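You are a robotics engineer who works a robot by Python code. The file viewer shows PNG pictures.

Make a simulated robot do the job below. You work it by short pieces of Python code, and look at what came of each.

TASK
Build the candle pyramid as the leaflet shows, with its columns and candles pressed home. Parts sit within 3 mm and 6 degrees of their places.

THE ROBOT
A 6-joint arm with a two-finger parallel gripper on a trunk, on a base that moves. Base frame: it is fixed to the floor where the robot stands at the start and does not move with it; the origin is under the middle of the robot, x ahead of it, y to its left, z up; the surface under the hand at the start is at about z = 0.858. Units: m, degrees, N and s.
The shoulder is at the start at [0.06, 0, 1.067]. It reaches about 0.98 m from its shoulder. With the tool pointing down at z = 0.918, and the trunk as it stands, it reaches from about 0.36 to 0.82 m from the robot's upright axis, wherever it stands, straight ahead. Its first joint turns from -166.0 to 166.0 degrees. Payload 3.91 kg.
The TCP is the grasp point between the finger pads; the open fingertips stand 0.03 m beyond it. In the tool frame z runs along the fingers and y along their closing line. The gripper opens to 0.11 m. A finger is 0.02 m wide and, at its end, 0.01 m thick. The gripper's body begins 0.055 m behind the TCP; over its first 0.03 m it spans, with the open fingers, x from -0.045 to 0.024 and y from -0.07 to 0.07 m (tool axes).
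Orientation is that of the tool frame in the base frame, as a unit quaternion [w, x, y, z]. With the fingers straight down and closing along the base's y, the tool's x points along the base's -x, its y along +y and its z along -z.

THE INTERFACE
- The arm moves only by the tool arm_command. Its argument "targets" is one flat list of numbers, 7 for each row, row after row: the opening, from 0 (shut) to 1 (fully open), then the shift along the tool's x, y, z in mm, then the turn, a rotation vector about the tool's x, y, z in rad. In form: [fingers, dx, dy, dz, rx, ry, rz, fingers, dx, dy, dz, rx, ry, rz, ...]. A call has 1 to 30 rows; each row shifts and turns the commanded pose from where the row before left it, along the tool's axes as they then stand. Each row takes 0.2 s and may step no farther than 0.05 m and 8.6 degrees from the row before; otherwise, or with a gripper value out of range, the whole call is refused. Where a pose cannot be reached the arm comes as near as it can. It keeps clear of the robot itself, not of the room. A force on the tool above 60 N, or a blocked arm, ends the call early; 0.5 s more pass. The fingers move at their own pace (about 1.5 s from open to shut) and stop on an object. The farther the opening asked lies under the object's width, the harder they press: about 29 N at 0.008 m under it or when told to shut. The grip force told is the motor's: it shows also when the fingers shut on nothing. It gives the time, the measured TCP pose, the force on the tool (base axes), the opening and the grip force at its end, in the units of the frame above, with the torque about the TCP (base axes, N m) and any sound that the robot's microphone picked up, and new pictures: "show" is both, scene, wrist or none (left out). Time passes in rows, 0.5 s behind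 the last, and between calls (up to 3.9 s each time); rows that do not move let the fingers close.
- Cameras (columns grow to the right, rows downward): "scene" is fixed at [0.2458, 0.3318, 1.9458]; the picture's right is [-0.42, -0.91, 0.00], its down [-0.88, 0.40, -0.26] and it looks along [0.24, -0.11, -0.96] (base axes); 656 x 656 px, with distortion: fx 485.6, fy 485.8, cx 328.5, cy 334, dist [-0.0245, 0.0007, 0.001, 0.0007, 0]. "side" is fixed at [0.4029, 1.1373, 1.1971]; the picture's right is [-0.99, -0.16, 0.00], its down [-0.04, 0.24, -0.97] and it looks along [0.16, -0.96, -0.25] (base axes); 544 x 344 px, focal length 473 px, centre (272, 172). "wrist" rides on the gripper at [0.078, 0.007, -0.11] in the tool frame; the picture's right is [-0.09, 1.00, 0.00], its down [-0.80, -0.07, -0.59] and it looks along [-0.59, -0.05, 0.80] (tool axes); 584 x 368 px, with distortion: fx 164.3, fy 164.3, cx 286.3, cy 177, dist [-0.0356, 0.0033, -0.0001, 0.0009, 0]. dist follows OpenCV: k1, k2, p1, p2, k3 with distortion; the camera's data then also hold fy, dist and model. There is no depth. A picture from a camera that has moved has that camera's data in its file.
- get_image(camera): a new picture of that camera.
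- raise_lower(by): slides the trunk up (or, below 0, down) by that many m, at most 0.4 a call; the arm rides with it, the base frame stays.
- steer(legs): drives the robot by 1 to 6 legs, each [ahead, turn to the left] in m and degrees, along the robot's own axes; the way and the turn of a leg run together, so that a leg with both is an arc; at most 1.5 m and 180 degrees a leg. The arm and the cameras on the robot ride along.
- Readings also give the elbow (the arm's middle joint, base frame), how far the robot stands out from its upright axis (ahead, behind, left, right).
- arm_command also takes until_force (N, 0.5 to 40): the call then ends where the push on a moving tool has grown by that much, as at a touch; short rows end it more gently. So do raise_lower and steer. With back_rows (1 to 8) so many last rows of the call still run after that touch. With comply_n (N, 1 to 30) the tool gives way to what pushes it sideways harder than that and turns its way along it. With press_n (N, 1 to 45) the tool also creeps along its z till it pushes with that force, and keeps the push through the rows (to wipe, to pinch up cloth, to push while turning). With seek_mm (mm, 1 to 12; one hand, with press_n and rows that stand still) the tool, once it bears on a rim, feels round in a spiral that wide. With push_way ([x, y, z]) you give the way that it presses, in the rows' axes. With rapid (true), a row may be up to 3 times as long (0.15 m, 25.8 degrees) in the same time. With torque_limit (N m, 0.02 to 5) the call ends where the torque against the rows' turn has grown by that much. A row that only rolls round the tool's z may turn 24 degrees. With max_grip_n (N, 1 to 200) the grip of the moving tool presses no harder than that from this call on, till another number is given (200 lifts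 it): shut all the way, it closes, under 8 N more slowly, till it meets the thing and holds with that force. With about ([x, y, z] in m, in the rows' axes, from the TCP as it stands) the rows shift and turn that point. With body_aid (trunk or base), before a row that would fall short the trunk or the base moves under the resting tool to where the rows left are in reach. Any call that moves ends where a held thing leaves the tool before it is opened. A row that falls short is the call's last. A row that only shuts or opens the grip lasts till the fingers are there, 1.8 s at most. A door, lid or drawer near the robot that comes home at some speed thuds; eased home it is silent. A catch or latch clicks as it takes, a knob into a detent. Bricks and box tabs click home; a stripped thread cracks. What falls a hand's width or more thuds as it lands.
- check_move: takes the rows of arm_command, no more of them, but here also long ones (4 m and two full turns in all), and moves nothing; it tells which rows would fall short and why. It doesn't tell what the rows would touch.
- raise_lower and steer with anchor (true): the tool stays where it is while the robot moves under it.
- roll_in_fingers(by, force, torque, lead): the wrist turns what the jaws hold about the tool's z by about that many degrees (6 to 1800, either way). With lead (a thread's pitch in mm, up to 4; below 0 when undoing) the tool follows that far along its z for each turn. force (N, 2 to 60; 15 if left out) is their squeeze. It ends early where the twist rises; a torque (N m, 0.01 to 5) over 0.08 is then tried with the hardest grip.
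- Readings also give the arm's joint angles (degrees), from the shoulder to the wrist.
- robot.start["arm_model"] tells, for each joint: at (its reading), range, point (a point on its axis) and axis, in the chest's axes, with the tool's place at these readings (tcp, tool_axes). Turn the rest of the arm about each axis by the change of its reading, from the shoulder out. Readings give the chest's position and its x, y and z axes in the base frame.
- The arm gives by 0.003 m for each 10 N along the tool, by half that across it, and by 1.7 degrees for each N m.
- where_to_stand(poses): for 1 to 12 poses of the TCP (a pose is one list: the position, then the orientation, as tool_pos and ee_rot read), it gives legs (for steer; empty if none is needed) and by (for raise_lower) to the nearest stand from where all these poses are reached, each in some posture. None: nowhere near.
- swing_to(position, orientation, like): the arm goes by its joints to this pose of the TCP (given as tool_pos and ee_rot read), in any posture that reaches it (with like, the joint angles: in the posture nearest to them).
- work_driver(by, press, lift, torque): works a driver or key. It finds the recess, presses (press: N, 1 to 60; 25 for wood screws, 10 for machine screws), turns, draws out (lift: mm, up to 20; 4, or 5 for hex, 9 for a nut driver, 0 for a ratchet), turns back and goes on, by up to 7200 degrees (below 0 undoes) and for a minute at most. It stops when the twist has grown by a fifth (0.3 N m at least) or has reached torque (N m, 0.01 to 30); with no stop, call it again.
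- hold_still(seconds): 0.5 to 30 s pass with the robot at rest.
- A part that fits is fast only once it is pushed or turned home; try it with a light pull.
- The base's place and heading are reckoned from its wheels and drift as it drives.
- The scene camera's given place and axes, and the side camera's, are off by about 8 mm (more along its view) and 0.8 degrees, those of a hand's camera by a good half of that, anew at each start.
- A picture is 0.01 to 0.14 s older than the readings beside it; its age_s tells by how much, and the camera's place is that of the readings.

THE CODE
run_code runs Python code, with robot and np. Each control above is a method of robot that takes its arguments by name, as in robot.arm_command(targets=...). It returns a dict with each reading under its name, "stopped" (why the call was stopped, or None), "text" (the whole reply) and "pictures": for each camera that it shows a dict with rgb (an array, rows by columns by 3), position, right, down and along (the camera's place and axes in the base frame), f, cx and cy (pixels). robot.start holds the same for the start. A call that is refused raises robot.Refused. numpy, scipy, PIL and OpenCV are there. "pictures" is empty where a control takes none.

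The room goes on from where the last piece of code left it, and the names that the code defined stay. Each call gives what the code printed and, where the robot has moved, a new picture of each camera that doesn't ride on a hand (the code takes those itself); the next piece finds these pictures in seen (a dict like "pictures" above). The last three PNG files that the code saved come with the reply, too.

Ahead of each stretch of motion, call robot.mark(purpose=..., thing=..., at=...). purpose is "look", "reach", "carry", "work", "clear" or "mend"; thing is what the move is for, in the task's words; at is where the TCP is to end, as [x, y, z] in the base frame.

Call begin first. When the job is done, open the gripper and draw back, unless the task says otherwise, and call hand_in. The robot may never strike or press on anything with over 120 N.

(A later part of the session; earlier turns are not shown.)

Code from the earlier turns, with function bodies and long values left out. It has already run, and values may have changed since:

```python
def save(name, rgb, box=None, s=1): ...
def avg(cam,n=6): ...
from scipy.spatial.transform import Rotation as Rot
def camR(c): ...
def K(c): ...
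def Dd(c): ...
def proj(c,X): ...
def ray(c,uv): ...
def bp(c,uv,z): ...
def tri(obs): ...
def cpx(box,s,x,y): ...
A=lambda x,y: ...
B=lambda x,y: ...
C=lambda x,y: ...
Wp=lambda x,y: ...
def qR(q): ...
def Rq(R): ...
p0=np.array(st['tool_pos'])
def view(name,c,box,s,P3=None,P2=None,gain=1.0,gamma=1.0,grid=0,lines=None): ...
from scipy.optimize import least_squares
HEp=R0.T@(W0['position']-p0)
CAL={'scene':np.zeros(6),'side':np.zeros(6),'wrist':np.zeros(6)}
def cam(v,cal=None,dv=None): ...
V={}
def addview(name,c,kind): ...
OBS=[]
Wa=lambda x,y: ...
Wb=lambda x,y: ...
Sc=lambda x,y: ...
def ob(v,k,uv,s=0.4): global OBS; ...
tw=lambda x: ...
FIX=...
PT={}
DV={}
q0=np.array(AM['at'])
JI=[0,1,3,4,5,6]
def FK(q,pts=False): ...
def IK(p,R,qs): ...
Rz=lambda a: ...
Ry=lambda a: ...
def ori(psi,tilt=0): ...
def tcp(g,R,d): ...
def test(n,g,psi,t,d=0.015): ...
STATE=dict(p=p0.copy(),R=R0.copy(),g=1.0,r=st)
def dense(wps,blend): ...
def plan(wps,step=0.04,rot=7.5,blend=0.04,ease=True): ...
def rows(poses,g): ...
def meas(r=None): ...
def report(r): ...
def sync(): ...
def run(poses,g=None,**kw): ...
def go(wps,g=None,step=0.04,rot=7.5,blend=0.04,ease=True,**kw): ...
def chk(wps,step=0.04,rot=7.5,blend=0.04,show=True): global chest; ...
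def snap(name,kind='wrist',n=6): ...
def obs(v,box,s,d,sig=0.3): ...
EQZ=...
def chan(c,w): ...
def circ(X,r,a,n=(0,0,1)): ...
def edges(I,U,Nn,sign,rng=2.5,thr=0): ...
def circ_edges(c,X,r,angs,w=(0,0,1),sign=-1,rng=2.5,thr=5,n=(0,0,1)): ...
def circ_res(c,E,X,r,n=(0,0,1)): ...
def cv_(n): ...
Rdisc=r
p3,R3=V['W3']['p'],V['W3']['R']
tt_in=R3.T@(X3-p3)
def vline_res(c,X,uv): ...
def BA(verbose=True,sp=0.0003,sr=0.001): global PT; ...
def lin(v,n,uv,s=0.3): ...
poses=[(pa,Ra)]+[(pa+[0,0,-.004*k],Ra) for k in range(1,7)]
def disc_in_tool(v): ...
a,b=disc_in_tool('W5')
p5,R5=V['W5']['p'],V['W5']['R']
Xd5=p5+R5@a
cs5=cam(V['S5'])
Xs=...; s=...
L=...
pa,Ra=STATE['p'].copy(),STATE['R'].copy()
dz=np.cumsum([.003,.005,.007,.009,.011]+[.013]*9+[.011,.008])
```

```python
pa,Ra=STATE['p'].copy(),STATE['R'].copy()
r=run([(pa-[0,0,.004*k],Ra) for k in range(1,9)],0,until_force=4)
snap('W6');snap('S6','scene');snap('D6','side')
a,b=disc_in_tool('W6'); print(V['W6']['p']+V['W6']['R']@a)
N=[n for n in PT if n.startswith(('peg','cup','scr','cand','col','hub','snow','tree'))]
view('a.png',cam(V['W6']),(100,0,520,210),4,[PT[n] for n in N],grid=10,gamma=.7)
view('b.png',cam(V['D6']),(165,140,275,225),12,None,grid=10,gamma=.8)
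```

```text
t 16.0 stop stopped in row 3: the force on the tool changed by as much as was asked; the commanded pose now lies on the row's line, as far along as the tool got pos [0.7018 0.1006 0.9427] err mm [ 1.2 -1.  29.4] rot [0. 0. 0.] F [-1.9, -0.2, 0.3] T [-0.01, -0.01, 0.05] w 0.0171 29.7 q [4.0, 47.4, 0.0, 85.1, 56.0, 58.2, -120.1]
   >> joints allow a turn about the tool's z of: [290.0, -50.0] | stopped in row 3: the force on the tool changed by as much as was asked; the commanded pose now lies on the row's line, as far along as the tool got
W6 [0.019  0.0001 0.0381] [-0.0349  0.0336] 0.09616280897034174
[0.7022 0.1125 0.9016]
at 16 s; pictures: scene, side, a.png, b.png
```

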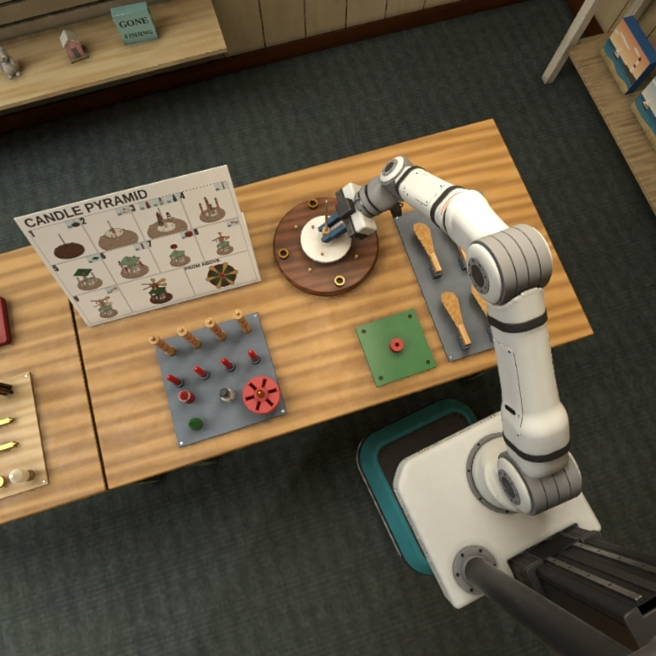

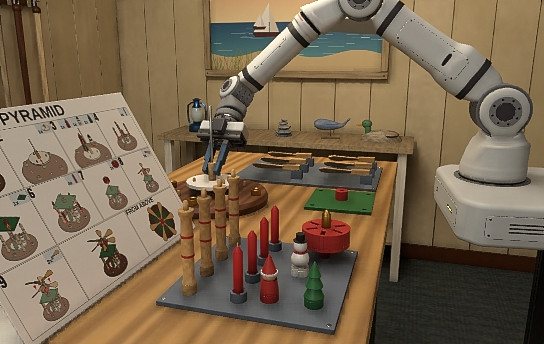

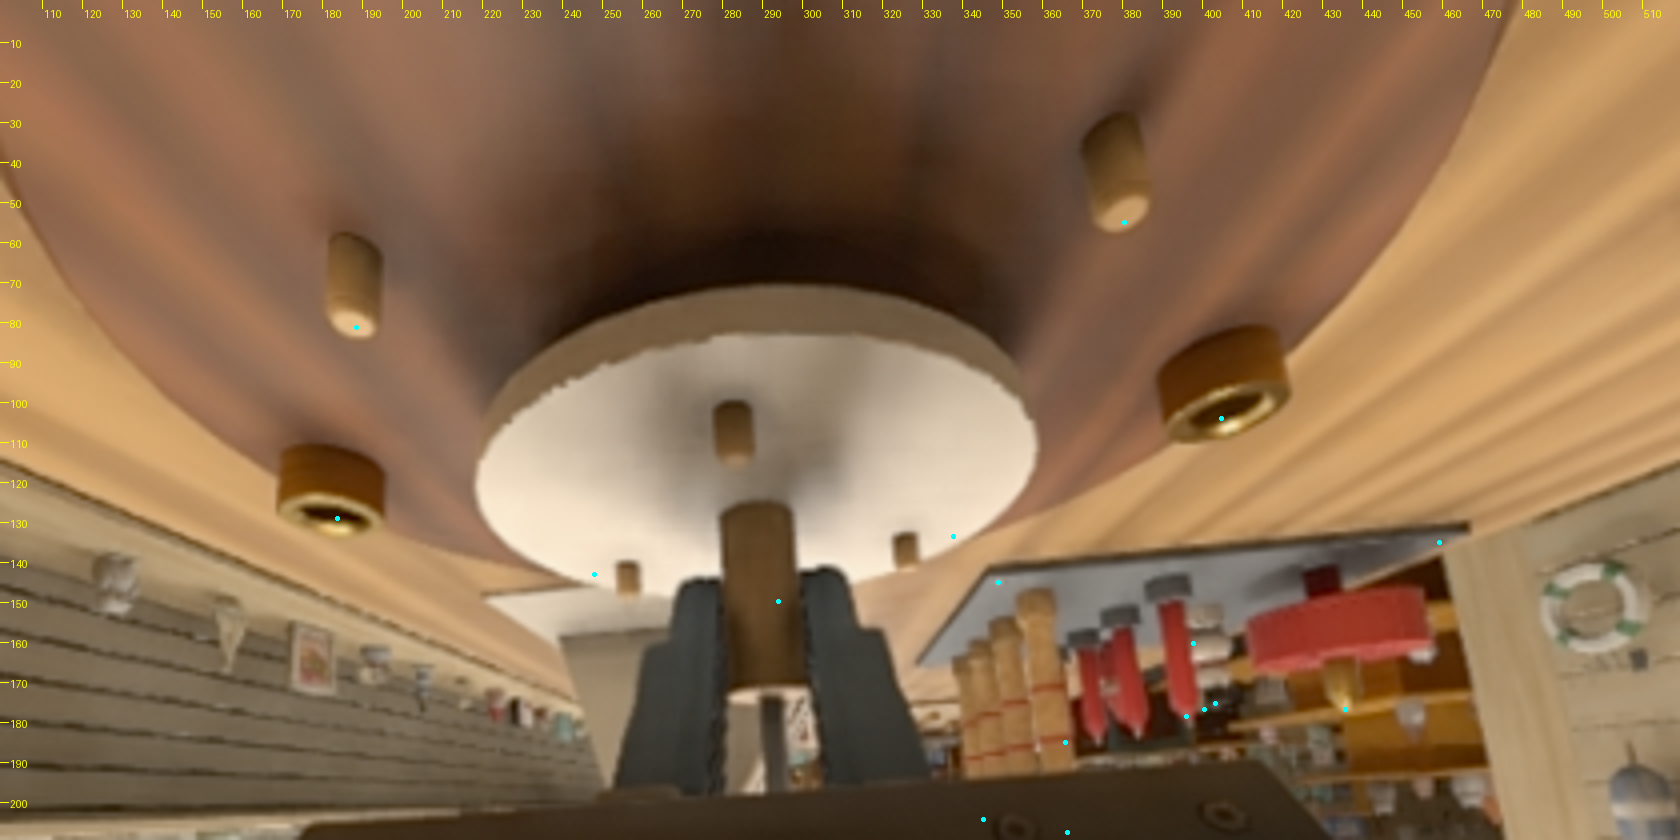

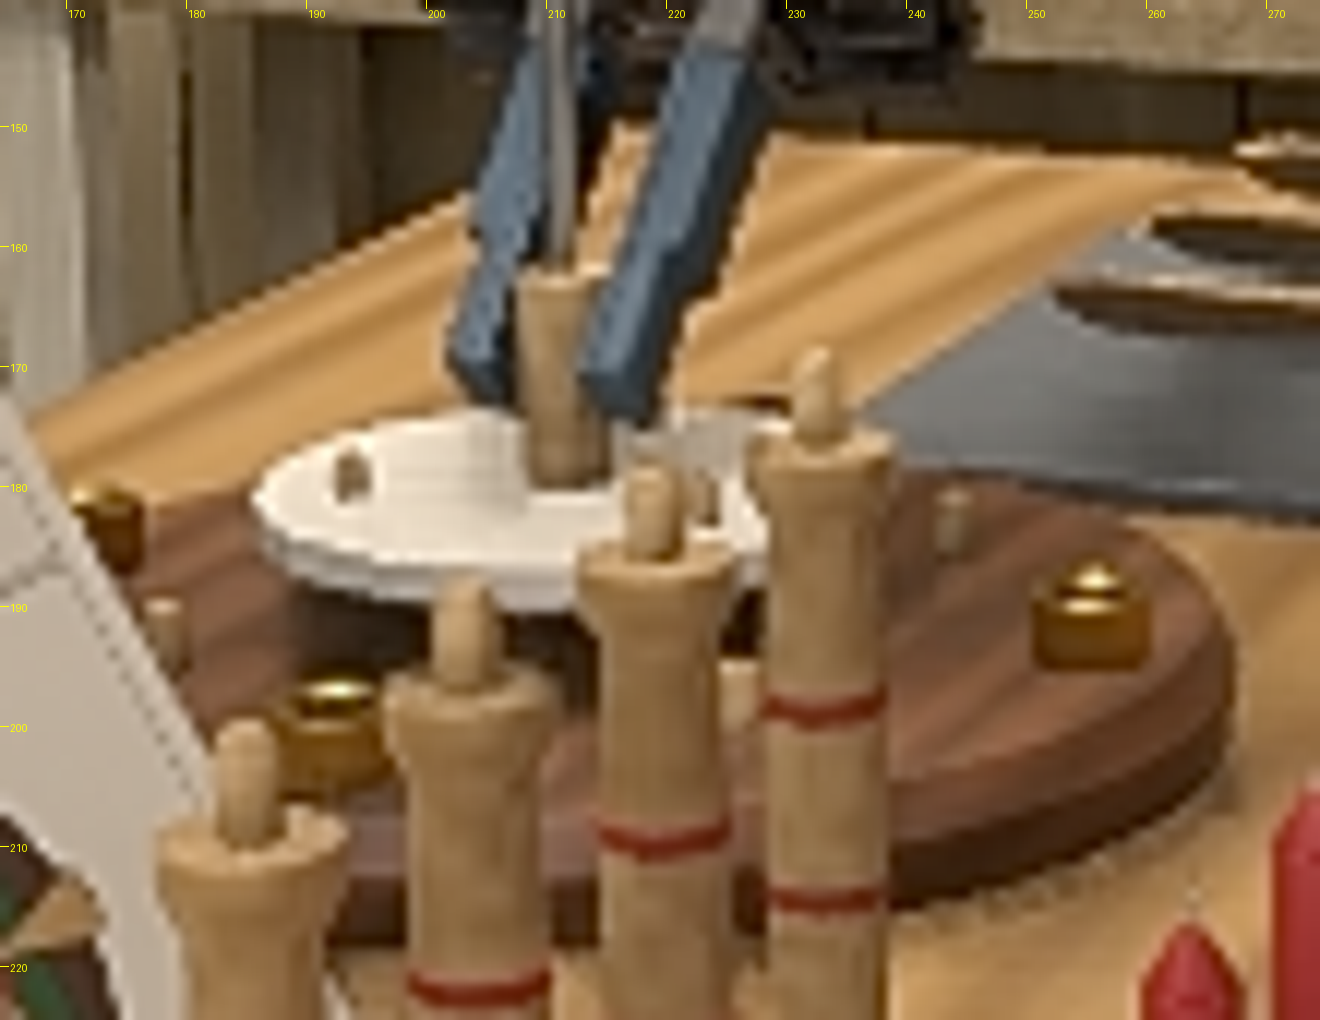

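```python
pa,Ra=STATE['p'].copy(),STATE['R'].copy()
r=run([(pa-[0,0,.004*k],Ra) for k in range(1,8)],0,until_force=8,comply_n=2)
snap('W7');snap('S7','scene');snap('D7','side')
a,b=disc_in_tool('W7'); print(V['W7']['p']+V['W7']['R']@a)
view('a.png',cam(V['W7']),(100,0,520,210),4,[PT[n] for n in N],grid=10,gamma=.7)
view('b.png',cam(V['D7']),(165,140,275,225),12,None,grid=10,gamma=.8)
```

```text
t 17.7 stop stopped in row 6: the force on the tool changed by as much as was asked; the commanded pose now lies on the row's line, as far along as the tool got pos [0.7008 0.1003 0.9272] err mm [-1.  -0.3 12.5] rot [0. 0. 0.] F [-0.8, 0.2, 0.9] T [-0.03, -0.01, 0.01] w 0.0171 28.9 q [4.0, 48.8, 0.0, 85.2, 56.8, 57.4, -121.5]
   >> joints allow a turn about the tool's z of: [290.0, -50.0] | stopped in row 6: the force on the tool changed by as much as was asked; the commanded pose now lies on the row's line, as far along as the tool got
W7 [0.019  0.0001 0.0381] [-0.0098 -0.0372] 0.09287240149444455
[0.7031 0.1126 0.8874]
at 18 s; pictures: scene, side, a.png, b.png
```

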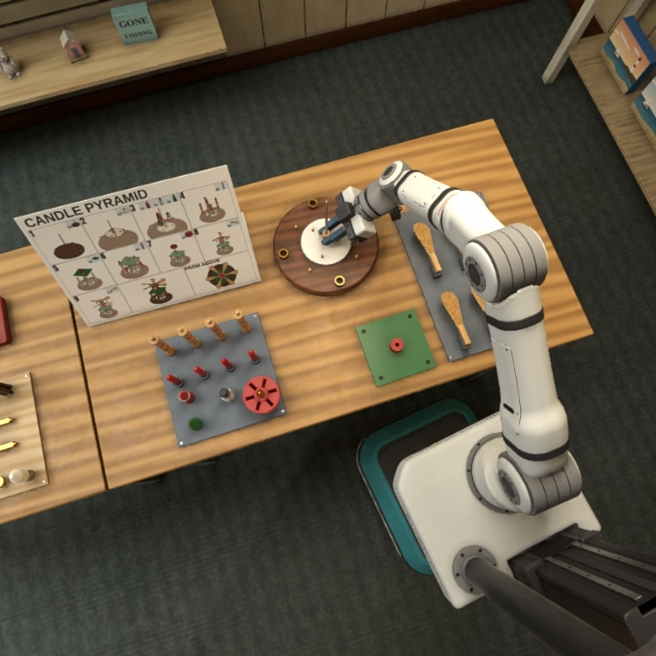

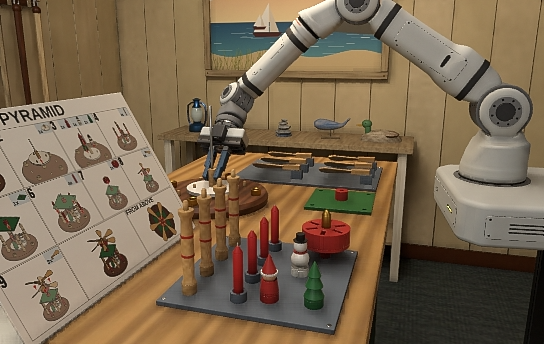

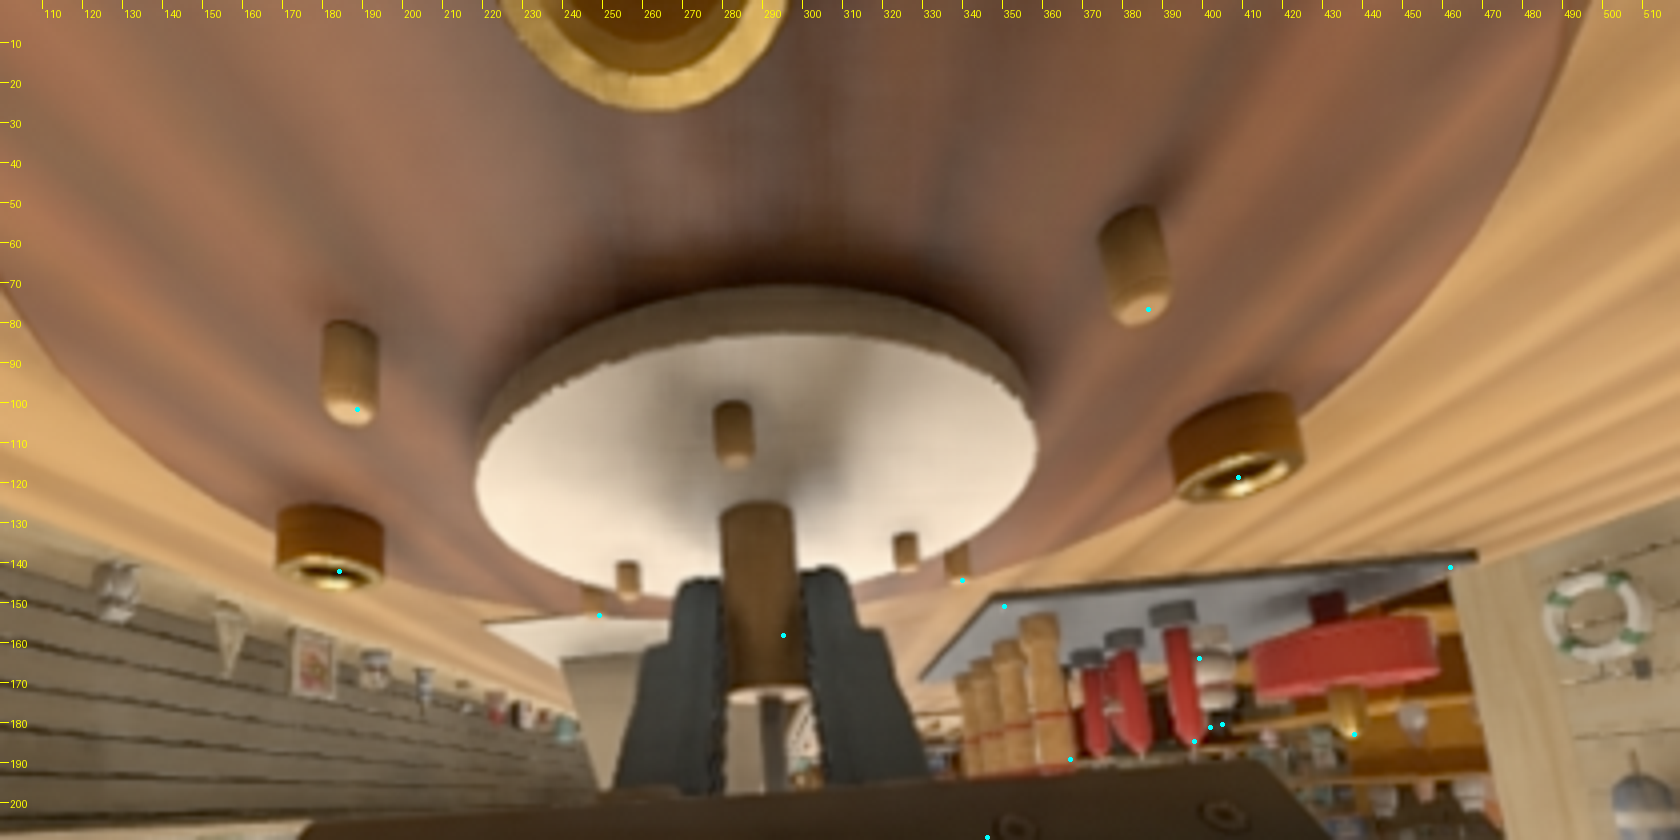

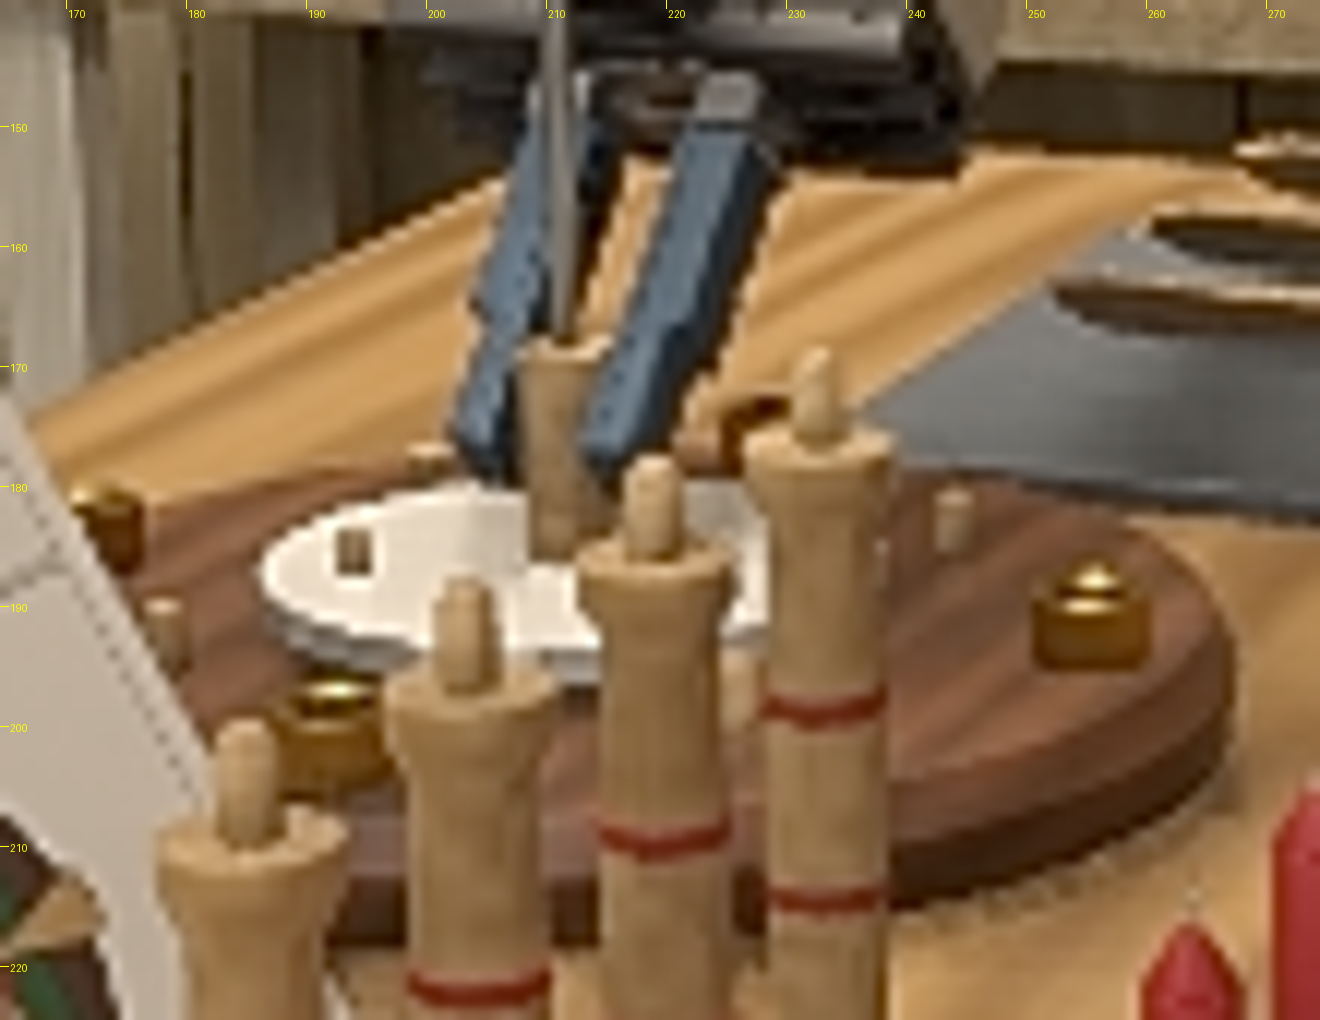

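```python
for v in ['W1','W2','W3','W4','W5','W6','W7']: print(v,V[v]['p'])
r=robot.get_image(camera='wrist');print(r['text'],r['taken'])
obs('W6',(100,0),4,dict(pegBR=(354,323),pegFR=(1123,211),cupback=(331,516),cupfront=(1228,409),scrC=(997,580),hubtop=(1345,708)),0.4)
obs('W7',(100,0),4,dict(pegBR=(350,411),pegFR=(1141,308),cupback=(329,571),cupfront=(1242,475),pegFL=(958,579),hubtop=(1350,736)),0.4)
obs('W5',(150,0),5,dict(pegBL=(476,168),pegFL=(865,102),cupleft=(689,274),scrC=(948,376),hubtop=(1358,529),treetop=(1211,630)),0.3)
lin('W5','shaft_top',(283.9,69),.25)
BA(['shaft','peg','cup','tt','roof','hub','snow','tree'],sp=0.0007,sr=0.002)
view('a.png',cam(V['D0']),(225,205,335,320),12,None,grid=5,gamma=.8)
view('b.png',cam(V['S0']),(160,365,250,440),14,None,grid=5,gamma=.8)
```

```text
W1 [0.4284 0.0199 1.0759]
W2 [0.3884 0.2093 0.9776]
W3 [0.3913 0.2273 0.899 ]
W4 [0.6991 0.0982 1.1274]
W5 [0.7019 0.0971 1.1147]
W6 [0.7002 0.0991 0.942 ]
W7 [0.701  0.0992 0.9277]
taken 
rms 0.7099351298035038 fix [-0.1  0.8 -0.4  0.6 -0.5  0.8 -0.8  1.5  2.5 -0.9  0.4  0.1 -0.1 -1.8  1.8 -0.4  0.5 -0.5 -1.1 -1.5  0.3 -0.8 -0.9  1.  -0.9 -0.8] [ 0.4 -1.8  1.3  0.4 -1.  -1.3 -1.2  0.4] [-0.6  1.  -1.3]
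scene [ 5.8  1.  12.2] [-0.15  1.16 -0.72] sd [2.7 2.6 1.4] [0.13 0.14 0.1 ]
side [-1.4  2.  -4.1] [ 0.15 -0.06 -0.47] sd [1.8 1.7 1.6] [0.08 0.09 0.09]
wrist [-3.3 -4.4 -0.8] [-0.17 -0.61  0.38] sd [0.5 0.4 0.5] [0.08 0.1  0.09]
S0 37 rms 0.31 [('treetop', [-1.5, -0.6])] 
D0 31 rms 0.40 [('cupback', [-1.7, 0.3])] 
W0 21 rms 0.23 [] ([-0.5, 0.0, 1.4], [0.04, 0.11, -0.05])
W1 21 rms 0.18 [] ([0.5, 0.2, -0.2], [0.01, -0.09, -0.0])
W2 11 rms 0.17 [] ([0.4, -0.4, 0.2], [0.04, -0.06, 0.01])
W4 7 rms 0.26 [] ([-0.2, -0.8, 0.1], [-0.05, 0.04, 0.01])
W6 6 rms 0.15 [] ([0.7, 0.4, 0.5], [-0.02, 0.05, -0.01])
W7 6 rms 0.16 [] ([-0.3, 0.2, -0.3], [0.01, -0.05, 0.06])
W5 6 rms 0.32 [('cupleft', [-1.0, 0.1])] ([-0.9, 1.0, 0.8], [0.08, -0.01, -0.04])
cupback [0.8078 0.099  0.8884] [0.6 0.7 0.5]
cupfront [0.5973 0.1272 0.8886] [0.4 0.6 0.5]
cupleft [0.7165 0.2183 0.8886] [0.5 0.7 0.5]
cupright [0.6889 0.0082 0.8885] [0.6 0.7 0.6]
hubtop [0.4282 0.3969 0.9397] [0.6 0.9 0.6]
pegBL [0.7677 0.1628 0.8883] [0.5 0.7 0.5]
pegBR [0.7522 0.0482 0.8884] [0.6 0.6 0.5]
pegFL [0.6532 0.1785 0.888 ] [0.4 0.6 0.5]
pegFR [0.6378 0.0638 0.8881] [0.4 0.5 0.5]
roof_top [0.4054 0.0743 0.8797] [0.4 0.5 0.8]
shaft_bot [0.7027 0.1133 0.8764] [0.4 0.5 1. ]
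shaft_top [0.7029 0.1132 1.074 ] [0.4 0.5 0.9]
snowtop [0.4636 0.4672 0.9234] [0.7 1.  0.8]
treetop [0.4352 0.5535 0.9204] [0.8 1.3 0.8]
tt_top [0.3957 0.2411 0.8993] [0.4 0.6 0.6]
at 18 s; pictures: a.png, b.png
```

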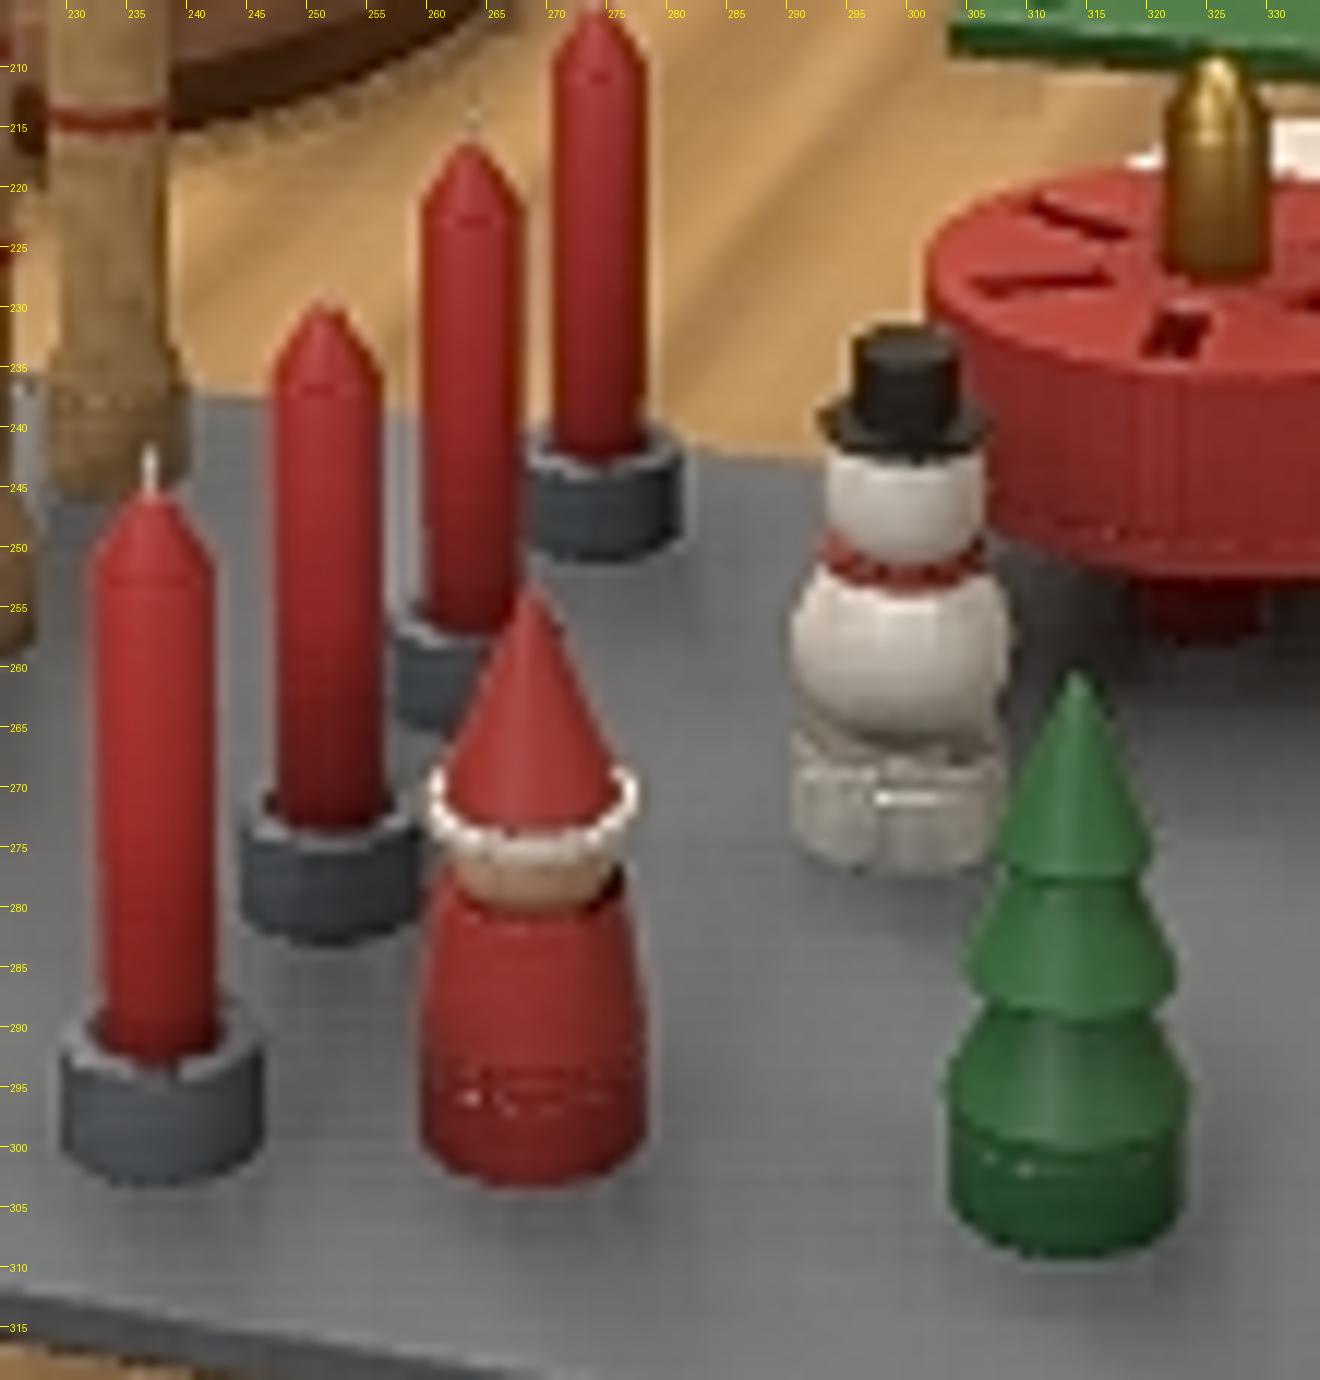

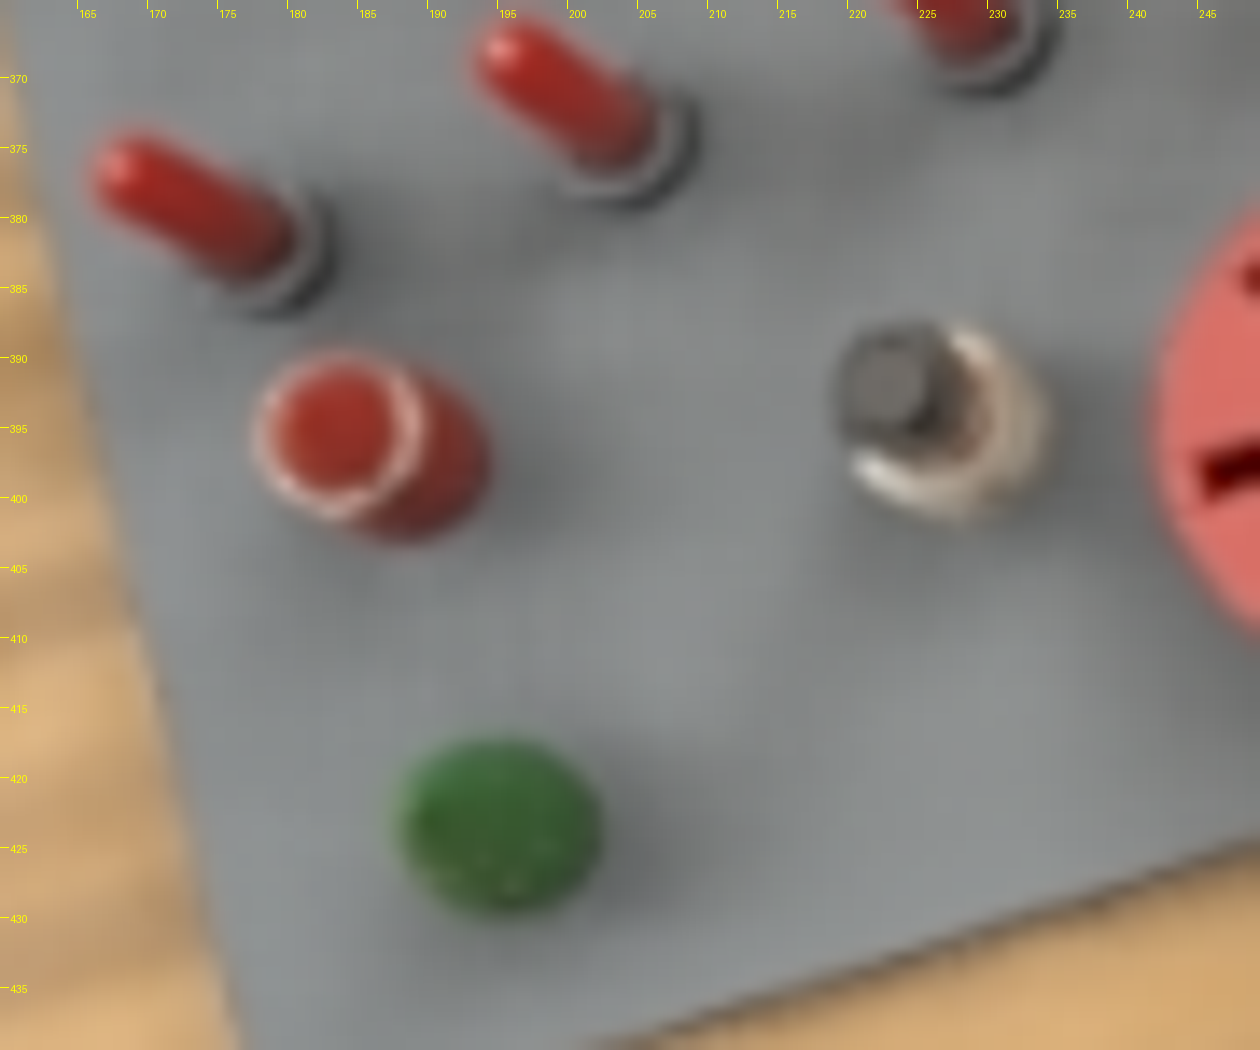

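```python
# better nominal hand-eye, and blend reading + camera pose in the old views
RD=dict(W0=p0,W1=[.4309,.0204,1.0748],W2=[.3894,.2102,.9771],W3=[.3897,.2287,.9001],W4=[.6982,.0997,1.128],W5=[.7011,.0995,1.1151],W6=[.7018,.1006,.9427],W7=[.7008,.1003,.9272])
hs=np.array([V[v]['R'].T@(V[v]['position']-RD[v]) for v in RD]);print(hs.mean(0),hs.std(0))
HEo=HEp.copy(); HEp=hs.mean(0); CAL['wrist'][:3]+=HEo-HEp
old={v:V[v]['p'].copy() for v in RD}
for v in RD: V[v]['p']=(V[v]['position']-V[v]['R']@HEp+RD[v])/2
src=['W0']*4+['W1']*4+['W2']*2+['W4']*3
FIX=[(v,X+V[s]['p']-old[s],uv,sg*1.3) for (v,X,uv,sg),s in zip(FIX,src)]
DV.clear()
OBS=[o for o in OBS if not(o[0]=='S0' and o[1]=='treetop')]
obs('D0',(225,205),12,dict(santarim=(533,792),cand2=(323,302),cand3=(471,145),cand1=(152,492),snowtop=(908,344),treetop=(1077,670)),0.35)
obs('S0',(160,365),14,dict(santarim=(337,433),cand2=(500,45),cand1=(118,167),snowtop=(889,388)),0.4)
obs('S0',(140,295),7,dict(cand3=(586,456),col2top=(292,241),col3top=(488,184)),0.4)
obs('D0',(165,140),12,dict(col1top=(246,722),col2top=(463,578),col3top=(652,458),col4top=(815,348)),0.4)
obs('W4',(150,0),5,dict(cand3=(1117,578),cand2=(1077,627)),0.6)
EQZ+=[['cand1','cand2','cand3','cand4'],['col1top','col2top','col3top','col4top']]
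BA(True,sp=0.0005,sr=0.0017)
```

```text
[ 0.0787  0.0069 -0.108 ] [0.0007 0.0011 0.0006]
rms 0.6513877188946976 fix [ 0.2  0.5 -0.1  0.4 -0.1  0.6 -0.4  1.2  1.3 -0.5 -0.4  0.3 -0.8 -1.2  0.7 -0.1  0.2 -0.3 -0.8 -1.2 -0.1 -0.4 -0.8  0.8 -0.5 -1.9] [ 0.8 -1.6  1.5  0.4 -1.3 -0.9 -1.5  0.6] [-0.3  0.9 -1.3]
scene [ 3.9  1.8 10.4] [-0.22  1.06 -0.55] sd [2.7 2.6 1.4] [0.13 0.14 0.1 ]
side [-2.7 -0.2 -6.1] [ 0.09 -0.08 -0.36] sd [1.7 1.7 1.5] [0.08 0.09 0.09]
wrist [-3.9 -4.4 -0.4] [-0.2  -0.66  0.3 ] sd [0.4 0.4 0.5] [0.08 0.09 0.08]
S0 41 rms 0.26 [] 
D0 36 rms 0.38 [('cupback', [-1.9, 0.3])] 
W0 21 rms 0.23 [] ([-0.1, 0.2, 0.7], [0.07, 0.05, -0.03])
W1 21 rms 0.19 [] ([-0.0, 0.2, -0.1], [0.01, -0.05, 0.04])
W2 11 rms 0.17 [] ([0.2, -0.5, -0.1], [0.03, -0.06, 0.02])
W4 9 rms 0.23 [] ([0.2, -0.9, -0.1], [-0.07, 0.04, -0.03])
W6 6 rms 0.16 [] ([0.2, 0.3, 0.2], [-0.02, 0.04, -0.02])
W7 6 rms 0.17 [] ([-0.0, 0.3, -0.1], [-0.0, -0.04, 0.04])
W5 6 rms 0.31 [('cupleft', [-1.0, 0.1])] ([-0.4, 0.5, 0.4], [0.08, -0.0, -0.07])
bs1 [ 0.2992 -0.2523  0.8568] [0.8 0.9 0.6]
bs2 [ 0.3288 -0.0304  0.8567] [0.6 0.8 0.6]
bs3 [ 0.6979 -0.0797  0.8566] [1.  0.8 0.6]
bs4 [ 0.6688 -0.301   0.8567] [1.2 1.2 0.6]
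cand1 [0.5397 0.5592 0.9369] [0.9 1.1 0.7]
cand2 [0.5322 0.4996 0.937 ] [0.8 1.1 0.7]
cand3 [0.524  0.4396 0.9368] [0.7 1.  0.7]
cand4 [0.5166 0.3802 0.9368] [0.7 1.  0.7]
col1top [0.6132 0.5476 0.9945] [0.9 1.1 0.7]
col2top [0.6061 0.4876 0.9945] [0.9 1.  0.7]
col3top [0.5978 0.4291 0.9945] [0.8 1.  0.7]
col4top [0.5899 0.3693 0.9946] [0.8 1.  0.7]
cupback [0.8082 0.1001 0.8885] [0.6 0.7 0.5]
cupfront [0.5975 0.1279 0.8886] [0.4 0.5 0.5]
cupleft [0.7165 0.2192 0.8887] [0.5 0.7 0.5]
cupright [0.6893 0.0091 0.8886] [0.6 0.7 0.6]
hubtop [0.4282 0.3972 0.9397] [0.6 0.8 0.6]
pegBL [0.7678 0.1639 0.8883] [0.5 0.7 0.5]
pegBR [0.7525 0.0491 0.8884] [0.5 0.6 0.5]
pegFL [0.6533 0.1794 0.888 ] [0.4 0.6 0.5]
pegFR [0.638  0.0644 0.8881] [0.4 0.5 0.5]
pinB [0.4347 0.2571 0.8659] [0.5 0.7 0.6]
pinF [0.3627 0.2667 0.8659] [0.5 0.7 0.6]
pinR [0.3906 0.1995 0.8659] [0.4 0.6 0.7]
rc1 [0.4875 0.1396 0.8572] [0.6 0.7 0.6]
rc2 [ 0.4699 -0.0068  0.8572] [0.6 0.6 0.6]
rc3 [0.3252 0.0086 0.8571] [0.6 0.8 0.6]
rc4 [0.3408 0.1553 0.8572] [0.5 0.7 0.6]
rh1 [0.4701 0.1256 0.8572] [0.5 0.6 0.6]
rh2 [0.4571 0.0103 0.8572] [0.5 0.5 0.6]
rh3 [0.3421 0.0232 0.8571] [0.5 0.6 0.6]
rh4 [0.3549 0.1386 0.8571] [0.4 0.6 0.6]
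roof_top [0.406  0.0744 0.8796] [0.4 0.5 0.8]
santarim [0.4974 0.5516 0.8997] [0.8 1.1 0.9]
scrA [0.4133 0.6041 0.8567] [0.9 1.1 0.6]
scrB [0.382  0.3724 0.8566] [0.6 0.9 0.6]
scrC [0.6143 0.341  0.8568] [0.6 0.8 0.6]
shaft_bot [0.7029 0.1141 0.8764] [0.4 0.5 1. ]
shaft_top [0.703  0.1141 1.0734] [0.4 0.5 0.9]
snowtop [0.4631 0.4678 0.9231] [0.7 1.  0.7]
treetop [0.4353 0.5551 0.9208] [0.8 1.4 0.7]
tt_top [0.396  0.2411 0.8993] [0.4 0.6 0.6]
at 18 s; pictures: none, as the robot has not moved
```

```python
def zr(c,xy,uv):
    d=ray(c,uv)[0];D=np.array(xy[:2])-c['position'][:2];h=np.linalg.norm(d[:2]);t=(D@d[:2])/h**2;X=c['position']+t*d
    return round(float(X[2]),4),round(float(np.linalg.norm(X[:2]-xy[:2])),4)
cD=cam(V['D0']);cS=cam(V['S0'])
Q=lambda x,y:cpx((225,205),12,x,y)
print('santa',[zr(cD,PT['santarim'],Q(*p)) for p in [(527,580),(428,792),(640,792),(440,880),(418,1040),(648,1040),(420,1130),(647,1135)]])
print('snow',[zr(cD,PT['snowtop'],Q(*p)) for p in [(852,345),(963,345),(818,420),(988,420),(790,630),(1013,635),(791,740),(790,830),(1003,830)]])
print('tree',[zr(cD,PT['treetop'],Q(*p)) for p in [(998,850),(1153,850),(965,965),(1178,970),(944,1085),(1191,1095),(947,1195),(1184,1205)]])
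print('cand',[zr(cD,PT['cand1'],Q(*p)) for p in [(150,445),(88,570),(217,570),(100,1000),(218,1000),(58,1040),(263,1040),(60,1140),(265,1140)]])
print('col',[zr(cD,PT['col1top'],C(*p)) for p in [(140,572),(220,572),(150,640),(213,640),(158,890),(220,890),(158,945),(233,945),(160,988),(234,988)]])
print('hub',[zr(cD,PT['hubtop'],C(*p)) for p in [(860,605),(905,605),(762,662),(1001,665),(765,750),(998,752),(850,808),(905,808)]])
def cylpts(xy,r,z0,z1,dz=.004):
    n=max(8,int(2*np.pi*r/.004));a=np.linspace(0,2*np.pi,n,endpoint=False)
    P=[np.c_[xy[0]+r*np.cos(a),xy[1]+r*np.sin(a),np.full(n,z)] for z in np.linspace(z0,z1,max(2,int((z1-z0)/dz)+1))]
    for rr in np.arange(0,r,.005):
        m=max(1,int(2*np.pi*rr/.005));b=np.linspace(0,2*np.pi,m,endpoint=False);P.append(np.c_[xy[0]+rr*np.cos(b),xy[1]+rr*np.sin(b),np.full(m,z1)])
    return np.vstack(P)
def quad(a,b,c,d,s=.008):
    a,b,c,d=map(np.array,(a,b,c,d));n=int(np.linalg.norm(b-a)/s)+2;m=int(np.linalg.norm(d-a)/s)+2
    return np.array([(1-v)*((1-u)*a+u*b)+v*((1-u)*d+u*c) for u in np.linspace(0,1,n) for v in np.linspace(0,1,m)])
ZT=.856
def fig(xy,z): return np.vstack([cylpts(xy,.013,z,z+.03),cylpts(xy,.011,z+.03,z+.055),cylpts(xy,.006,z+.055,z+.068)])
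def colm(xy,z): return np.vstack([cylpts(xy,.011,z,z+.126),cylpts(xy,.004,z+.126,z+.139)])
def cand(xy,z): return np.vstack([cylpts(xy,.007,z,z+.076),cylpts(xy,.002,z+.076,z+.088)])
TR=tri([(cS,cpx((10,155),5,1085,48)),(cD,cpx((0,85),5,602,36))])[0];BR=bp(cS,cpx((10,155),5,1255,628),.855)[0];BL=bp(cS,cpx((10,155),5,398,858),.855)[0];TL=TR+BL-BR;print(TR,BR,BL)
SH=PT['shaft_top'][:2].copy()
OB={'leaf':np.vstack([quad(BR,BL,TL,TR),quad(BR,[*TR[:2],.855],TR-[0,0,.001],TR)]),'shaft':cylpts(SH,.003,.88,1.074),'sleeve':cylpts(SH,.009,.88,.929),
 'santa':fig(PT['santarim'],ZT),'snow':fig(PT['snowtop'],ZT),'tree':fig(PT['treetop'],ZT),
 'hub':np.vstack([cylpts(PT['hubtop'],.039,.87,.912),cylpts(PT['hubtop'],.007,.91,.941)]),'roofboss':cylpts(PT['roof_top'],.014,.857,.88)}
for i in range(1,5):
    OB['col%d'%i]=colm(PT['col%dtop'%i],ZT);OB['cand%d'%i]=np.vstack([cand(PT['cand%d'%i],ZT),cylpts(PT['cand%d'%i],.011,ZT,ZT+.013)])
for n in PT:
    if n.startswith('cup'): OB[n]=cylpts(PT[n],.012,.876,.889)
    if n.startswith('peg'): OB[n]=cylpts(PT[n],.004,.876,.889)
def boxes(w):
    h=w/2;Bx={}
    for s,nm_ in((1,'+'),(-1,'-')):
        Bx['tip'+nm_]=([0,s*(h+.005),.015],[.0105,.005,.015]);Bx['fing'+nm_]=([0,s*(h+.008),-.0275],[.012,.008,.0275])
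    Bx['body']=([0,0,-.081],[.026,max(.06,h+.017),.026]);Bx['box']=([-.035,0,-.08],[.011,.018,.022])
    Bx['flange']=([0,0,-.125],[.036,.036,.02]);Bx['wrist']=([0,0,-.20],[.045,.055,.06]);Bx['brk']=([.055,.004,-.133],[.03,.012,.008]);Bx['cam']=([.092,.007,-.131],[.018,.024,.021])
    return Bx
def clear(p,R,w,skip=(),held=None,k=3):
    out=[];Bx=boxes(w)
    if held is not None: Bx['held']=held
    for n,P in OB.items():
        if n in skip: continue
        Q_=(P-p)@R
        if np.abs(Q_).max(1).min()>.33: continue
        best=(9,)
        for b,bb in Bx.items():
            Qb=Q_-bb[0]
            if len(bb)>2: Qb=Qb@bb[2]
            d=np.linalg.norm(np.maximum(np.abs(Qb)-bb[1],0),axis=1).min(); best=min(best,(round(float(d)*1e3,1),n,b))
        out.append(best)
    return sorted(out)[:k]
def pathclear(poses,w,skip=(),held=None,k=4):
    res={};prev=(STATE['p'],STATE['R']);W=np.full(len(poses),w) if np.ndim(w)==0 else w
    for i,((p,R),ww) in enumerate(zip(poses,W)):
        for t in (.33,.67,1):
            Rm=prev[1]@Rot.from_rotvec(t*Rot.from_matrix(prev[1].T@R).as_rotvec()).as_matrix()
            for d,n,b in clear(prev[0]+t*(p-prev[0]),Rm,ww,skip,held,6): res[n]=min(res.get(n,(999,)),(d,n,b,i))
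        prev=(p,R)
    return sorted(res.values())[:k]
def figpose(xy,z,psi,t=20,h=.0065):
    R=ori(psi,t); return np.array([xy[0],xy[1],z+h])-R@np.array([.003,0,.03]),R
for n,k in(('snow','snowtop'),('santa','santarim'),('tree','treetop')):
    for psi in(0,20,40,60,80): print(n,psi,clear(*figpose(PT[k],ZT,psi),.040,[n]))
pin=lambda a:SH+.0417*np.array([np.cos(np.radians(a)),np.sin(np.radians(a))])
for n,a,ps in(('snow',22.5,(110,125,140,-100,-120)),('tree',-97.5,(30,45,60,80)),('santa',142.5,(-30,0,15,30))):
    for psi in ps:
        p,R=figpose(pin(a),.886,psi);q,e=IK(p,R,q0);print(n,psi,clear(p,R,.036),np.round(q[JI]),round(e,1))
```

```text
santa [(0.9258, 0.0004), (0.8999, 0.0118), (0.8997, 0.0124), (0.8888, 0.0105), (0.8687, 0.0132), (0.8685, 0.0133), (0.8572, 0.0131), (0.8564, 0.0132)]
snow [(0.9231, 0.0069), (0.9234, 0.0071), (0.9128, 0.0111), (0.9134, 0.0104), (0.884, 0.0144), (0.8841, 0.0141), (0.8686, 0.0141), (0.856, 0.0142), (0.8568, 0.0133)]
tree [(0.8986, 0.0085), (0.8994, 0.0088), (0.8843, 0.012), (0.8849, 0.0119), (0.8693, 0.0141), (0.8695, 0.0138), (0.8554, 0.0135), (0.8556, 0.0133)]
cand [(0.9426, 0.0002), (0.9278, 0.007), (0.9273, 0.0075), (0.8744, 0.0068), (0.8738, 0.0067), (0.8697, 0.0118), (0.8686, 0.0118), (0.8569, 0.0118), (0.8558, 0.0118)]
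col [(0.982, 0.0112), (0.9806, 0.0104), (0.9621, 0.0095), (0.9609, 0.0076), (0.8871, 0.0109), (0.8854, 0.0063), (0.8701, 0.0118), (0.8679, 0.0093), (0.8565, 0.0119), (0.8543, 0.009)]
hub [(0.9284, 0.0066), (0.929, 0.0081), (0.9077, 0.0385), (0.9102, 0.04), (0.8763, 0.037), (0.8795, 0.0402), (0.856, 0.0082), (0.857, 0.0102)]
[0.8369 0.2675 1.1151] [0.6895 0.2933 0.855 ] [0.7556 0.7041 0.855 ]
snow 0 [(0.0, 'hub', 'fing-'), (9,), (9,)]
snow 20 [(0.0, 'hub', 'body'), (9,), (9,)]
snow 40 [(5.3, 'hub', 'fing-'), (9,), (9,)]
snow 60 [(9,), (9,), (9,)]
snow 80 [(3.8, 'cand3', 'body'), (8.6, 'hub', 'fing+'), (9,)]
santa 0 [(9,), (9,), (9,)]
santa 20 [(9,), (9,), (9,)]
santa 40 [(5.6, 'cand2', 'body'), (7.8, 'tree', 'fing+'), (9,)]
santa 60 [(0.0, 'cand2', 'body'), (4.7, 'cand1', 'tip-'), (8.6, 'tree', 'fing+')]
santa 80 [(0.0, 'cand1', 'tip-'), (0.0, 'cand2', 'body'), (9,)]
tree 0 [(9,), (9,), (9,)]
tree 20 [(9,), (9,), (9,)]
tree 40 [(9,), (9,), (9,)]
tree 60 [(9,), (9,), (9,)]
tree 80 [(9,), (9,), (9,)]
snow 110 [(0.0, 'shaft', 'body'), (0.0, 'sleeve', 'fing+'), (9,)] [  -5.   59.   57.   20.   71. -113.] 0.0
snow 125 [(0.9, 'sleeve', 'fing+'), (5.7, 'shaft', 'fing+'), (9,)] [  -5.   62.   50.   18.   79. -125.] 0.0
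snow 140 [(3.1, 'sleeve', 'tip+'), (8.3, 'shaft', 'tip+'), (9,)] [  -6.   66.   41.   14.   86. -136.] 0.0
snow -100 [(0.0, 'leaf', 'cam'), (3.5, 'sleeve', 'tip-'), (9,)] [-17.  62.  51. -18.  77. 122.] 0.0
snow -120 [(0.0, 'leaf', 'cam'), (9,), (9,)] [-15.  67.  40. -14.  87. 138.] 0.0
tree 30 [(4.7, 'sleeve', 'tip+'), (9,), (9,)] [ -3.  40.  96.  19.  28. -42.] 0.0
tree 45 [(9,), (9,), (9,)] [ -2.  41.  93.  25.  34. -63.] 0.0
tree 60 [(9,), (9,), (9,)] [ -1.  43.  89.  27.  41. -79.] 0.0
tree 80 [(9,), (9,), (9,)] [  0.  46.  83.  26.  50. -97.] 0.0
santa -30 [(9,), (9,), (9,)] [-18.  40.  96. -27.  34.  69.] 0.0
santa 0 [(9,), (9,), (9,)] [-15.  37. 100. -13.  24.  25.] 0.0
santa 15 [(4.9, 'sleeve', 'tip-'), (9,), (9,)] [-13.  37. 101.   2.  22.  -4.] 0.0
santa 30 [(2.6, 'sleeve', 'tip-'), (8.1, 'shaft', 'tip-'), (9,)] [-11.  38. 100.  16.  25. -33.] 0.0
at 18 s; pictures: none, as the robot has not moved
```

```python
def clear(p,R,w,skip=(),held=None,k=3):
    out=[];Bx=boxes(w)
    if held is not None: Bx['held']=held
    for n,P in OB.items():
        if n in skip: continue
        Q_=(P-p)@R
        if np.abs(Q_).max(1).min()>.33: continue
        best=(999,n,'')
        for b,bb in Bx.items():
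            Qb=Q_-bb[0]
            if len(bb)>2: Qb=Qb@bb[2]
            d=np.linalg.norm(np.maximum(np.abs(Qb)-bb[1],0),axis=1).min(); best=min(best,(round(float(d)*1e3,1),n,b))
        out.append(best)
    return sorted(out)[:k]
def fig(xy,z): return np.vstack([cylpts(xy,.014,z,z+.032),cylpts(xy,.012,z+.032,z+.058),cylpts(xy,.007,z+.058,z+.07)])
for n,k in(('snow','snowtop'),('santa','santarim'),('tree','treetop')): OB[n]=fig(PT[k],ZT)
for n,k,ps in(('santa','santarim',(0,10,20,30)),('snow','snowtop',(50,55,60,65)),('tree','treetop',(10,30,50))):
    for psi in ps: print(n,psi,clear(*figpose(PT[k],ZT,psi),.042,[n]))
    del OB[n]
for n,k in(('snow','snowtop'),('santa','santarim'),('tree','treetop')): OB[n]=fig(PT[k],ZT)
for n,a,ps in(('santa',52.5,(-75,-85,-95,-105)),('snow',-67.5,(70,80,90,100)),('tree',172.5,(-20,0,15))):
    for psi in ps:
        p,R=figpose(pin(a),.886,psi);q,e=IK(p,R,q0);print(n,psi,clear(p,R,.038),np.round(q[JI]),round(e,1))
```

```text
santa 0 [(9.6, 'tree', 'body'), (19.7, 'cand2', 'tip-'), (21.4, 'snow', 'body')]
santa 10 [(9.0, 'tree', 'body'), (12.9, 'snow', 'body'), (18.1, 'cand2', 'tip-')]
santa 20 [(8.5, 'tree', 'body'), (10.4, 'snow', 'body'), (17.0, 'cand2', 'body')]
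santa 30 [(8.5, 'tree', 'body'), (9.4, 'cand2', 'body'), (16.3, 'snow', 'body')]
snow 50 [(9.5, 'hub', 'fing-'), (19.8, 'cand3', 'body'), (31.5, 'cand4', 'body')]
snow 55 [(11.6, 'hub', 'fing-'), (15.4, 'cand3', 'body'), (27.7, 'cand4', 'body')]
snow 60 [(11.9, 'cand3', 'body'), (13.7, 'hub', 'fing-'), (23.4, 'cand4', 'body')]
snow 65 [(9.7, 'cand3', 'body'), (15.0, 'hub', 'fing+'), (19.4, 'cand4', 'body')]
tree 10 [(61.0, 'hub', 'body'), (72.6, 'cand2', 'tip-'), (80.1, 'cand1', 'tip-')]
tree 30 [(47.6, 'hub', 'body'), (64.7, 'cand2', 'body'), (70.8, 'cand1', 'tip-')]
tree 50 [(49.5, 'hub', 'body'), (51.7, 'cand2', 'body'), (62.8, 'cand1', 'tip-')]
santa -75 [(4.8, 'sleeve', 'tip-'), (9.6, 'pegBL', 'tip+'), (10.4, 'shaft', 'tip-')] [-19.  54.  66. -23.  63. 105.] 0.0
santa -85 [(9.2, 'sleeve', 'tip-'), (9.4, 'pegBL', 'tip+'), (15.1, 'shaft', 'box')] [-19.  57.  61. -21.  68. 113.] 0.0
santa -95 [(0.0, 'leaf', 'cam'), (11.5, 'pegBL', 'tip+'), (13.6, 'sleeve', 'tip-')] [-18.  59.  57. -19.  73. 120.] 0.0
santa -105 [(0.0, 'leaf', 'cam'), (15.4, 'pegBL', 'tip+'), (17.1, 'sleeve', 'tip-')] [-18.  61.  52. -17.  78. 128.] 0.0
snow 70 [(9.2, 'sleeve', 'tip+'), (9.3, 'pegBR', 'tip-'), (15.1, 'shaft', 'box')] [ -0.  47.  81.  26.  48. -86.] 0.0
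snow 80 [(11.9, 'pegBR', 'tip-'), (13.5, 'sleeve', 'tip+'), (16.8, 'shaft', 'box')] [  0.  49.  78.  25.  53. -95.] 0.0
snow 90 [(15.5, 'pegBR', 'tip-'), (17.1, 'sleeve', 'tip+'), (19.6, 'shaft', 'box')] [   0.   50.   74.   24.   58. -103.] 0.0
snow 100 [(20.0, 'pegBR', 'tip-'), (20.8, 'sleeve', 'tip+'), (21.8, 'shaft', 'box')] [   0.   52.   70.   22.   63. -111.] 0.0
tree -20 [(21.0, 'sleeve', 'tip+'), (22.0, 'shaft', 'box'), (27.2, 'pegFR', 'tip-')] [-16.  37. 100. -25.  28.  56.] 0.0
tree 0 [(22.4, 'shaft', 'box'), (22.7, 'sleeve', 'tip-'), (26.8, 'pegFR', 'tip-')] [-13.  36. 103. -12.  22.  23.] 0.0
tree 15 [(17.1, 'sleeve', 'tip-'), (19.7, 'shaft', 'box'), (27.6, 'pegFL', 'tip+')] [-11.  36. 103.   4.  21.  -8.] 0.0
at 18 s; pictures: none, as the robot has not moved
```

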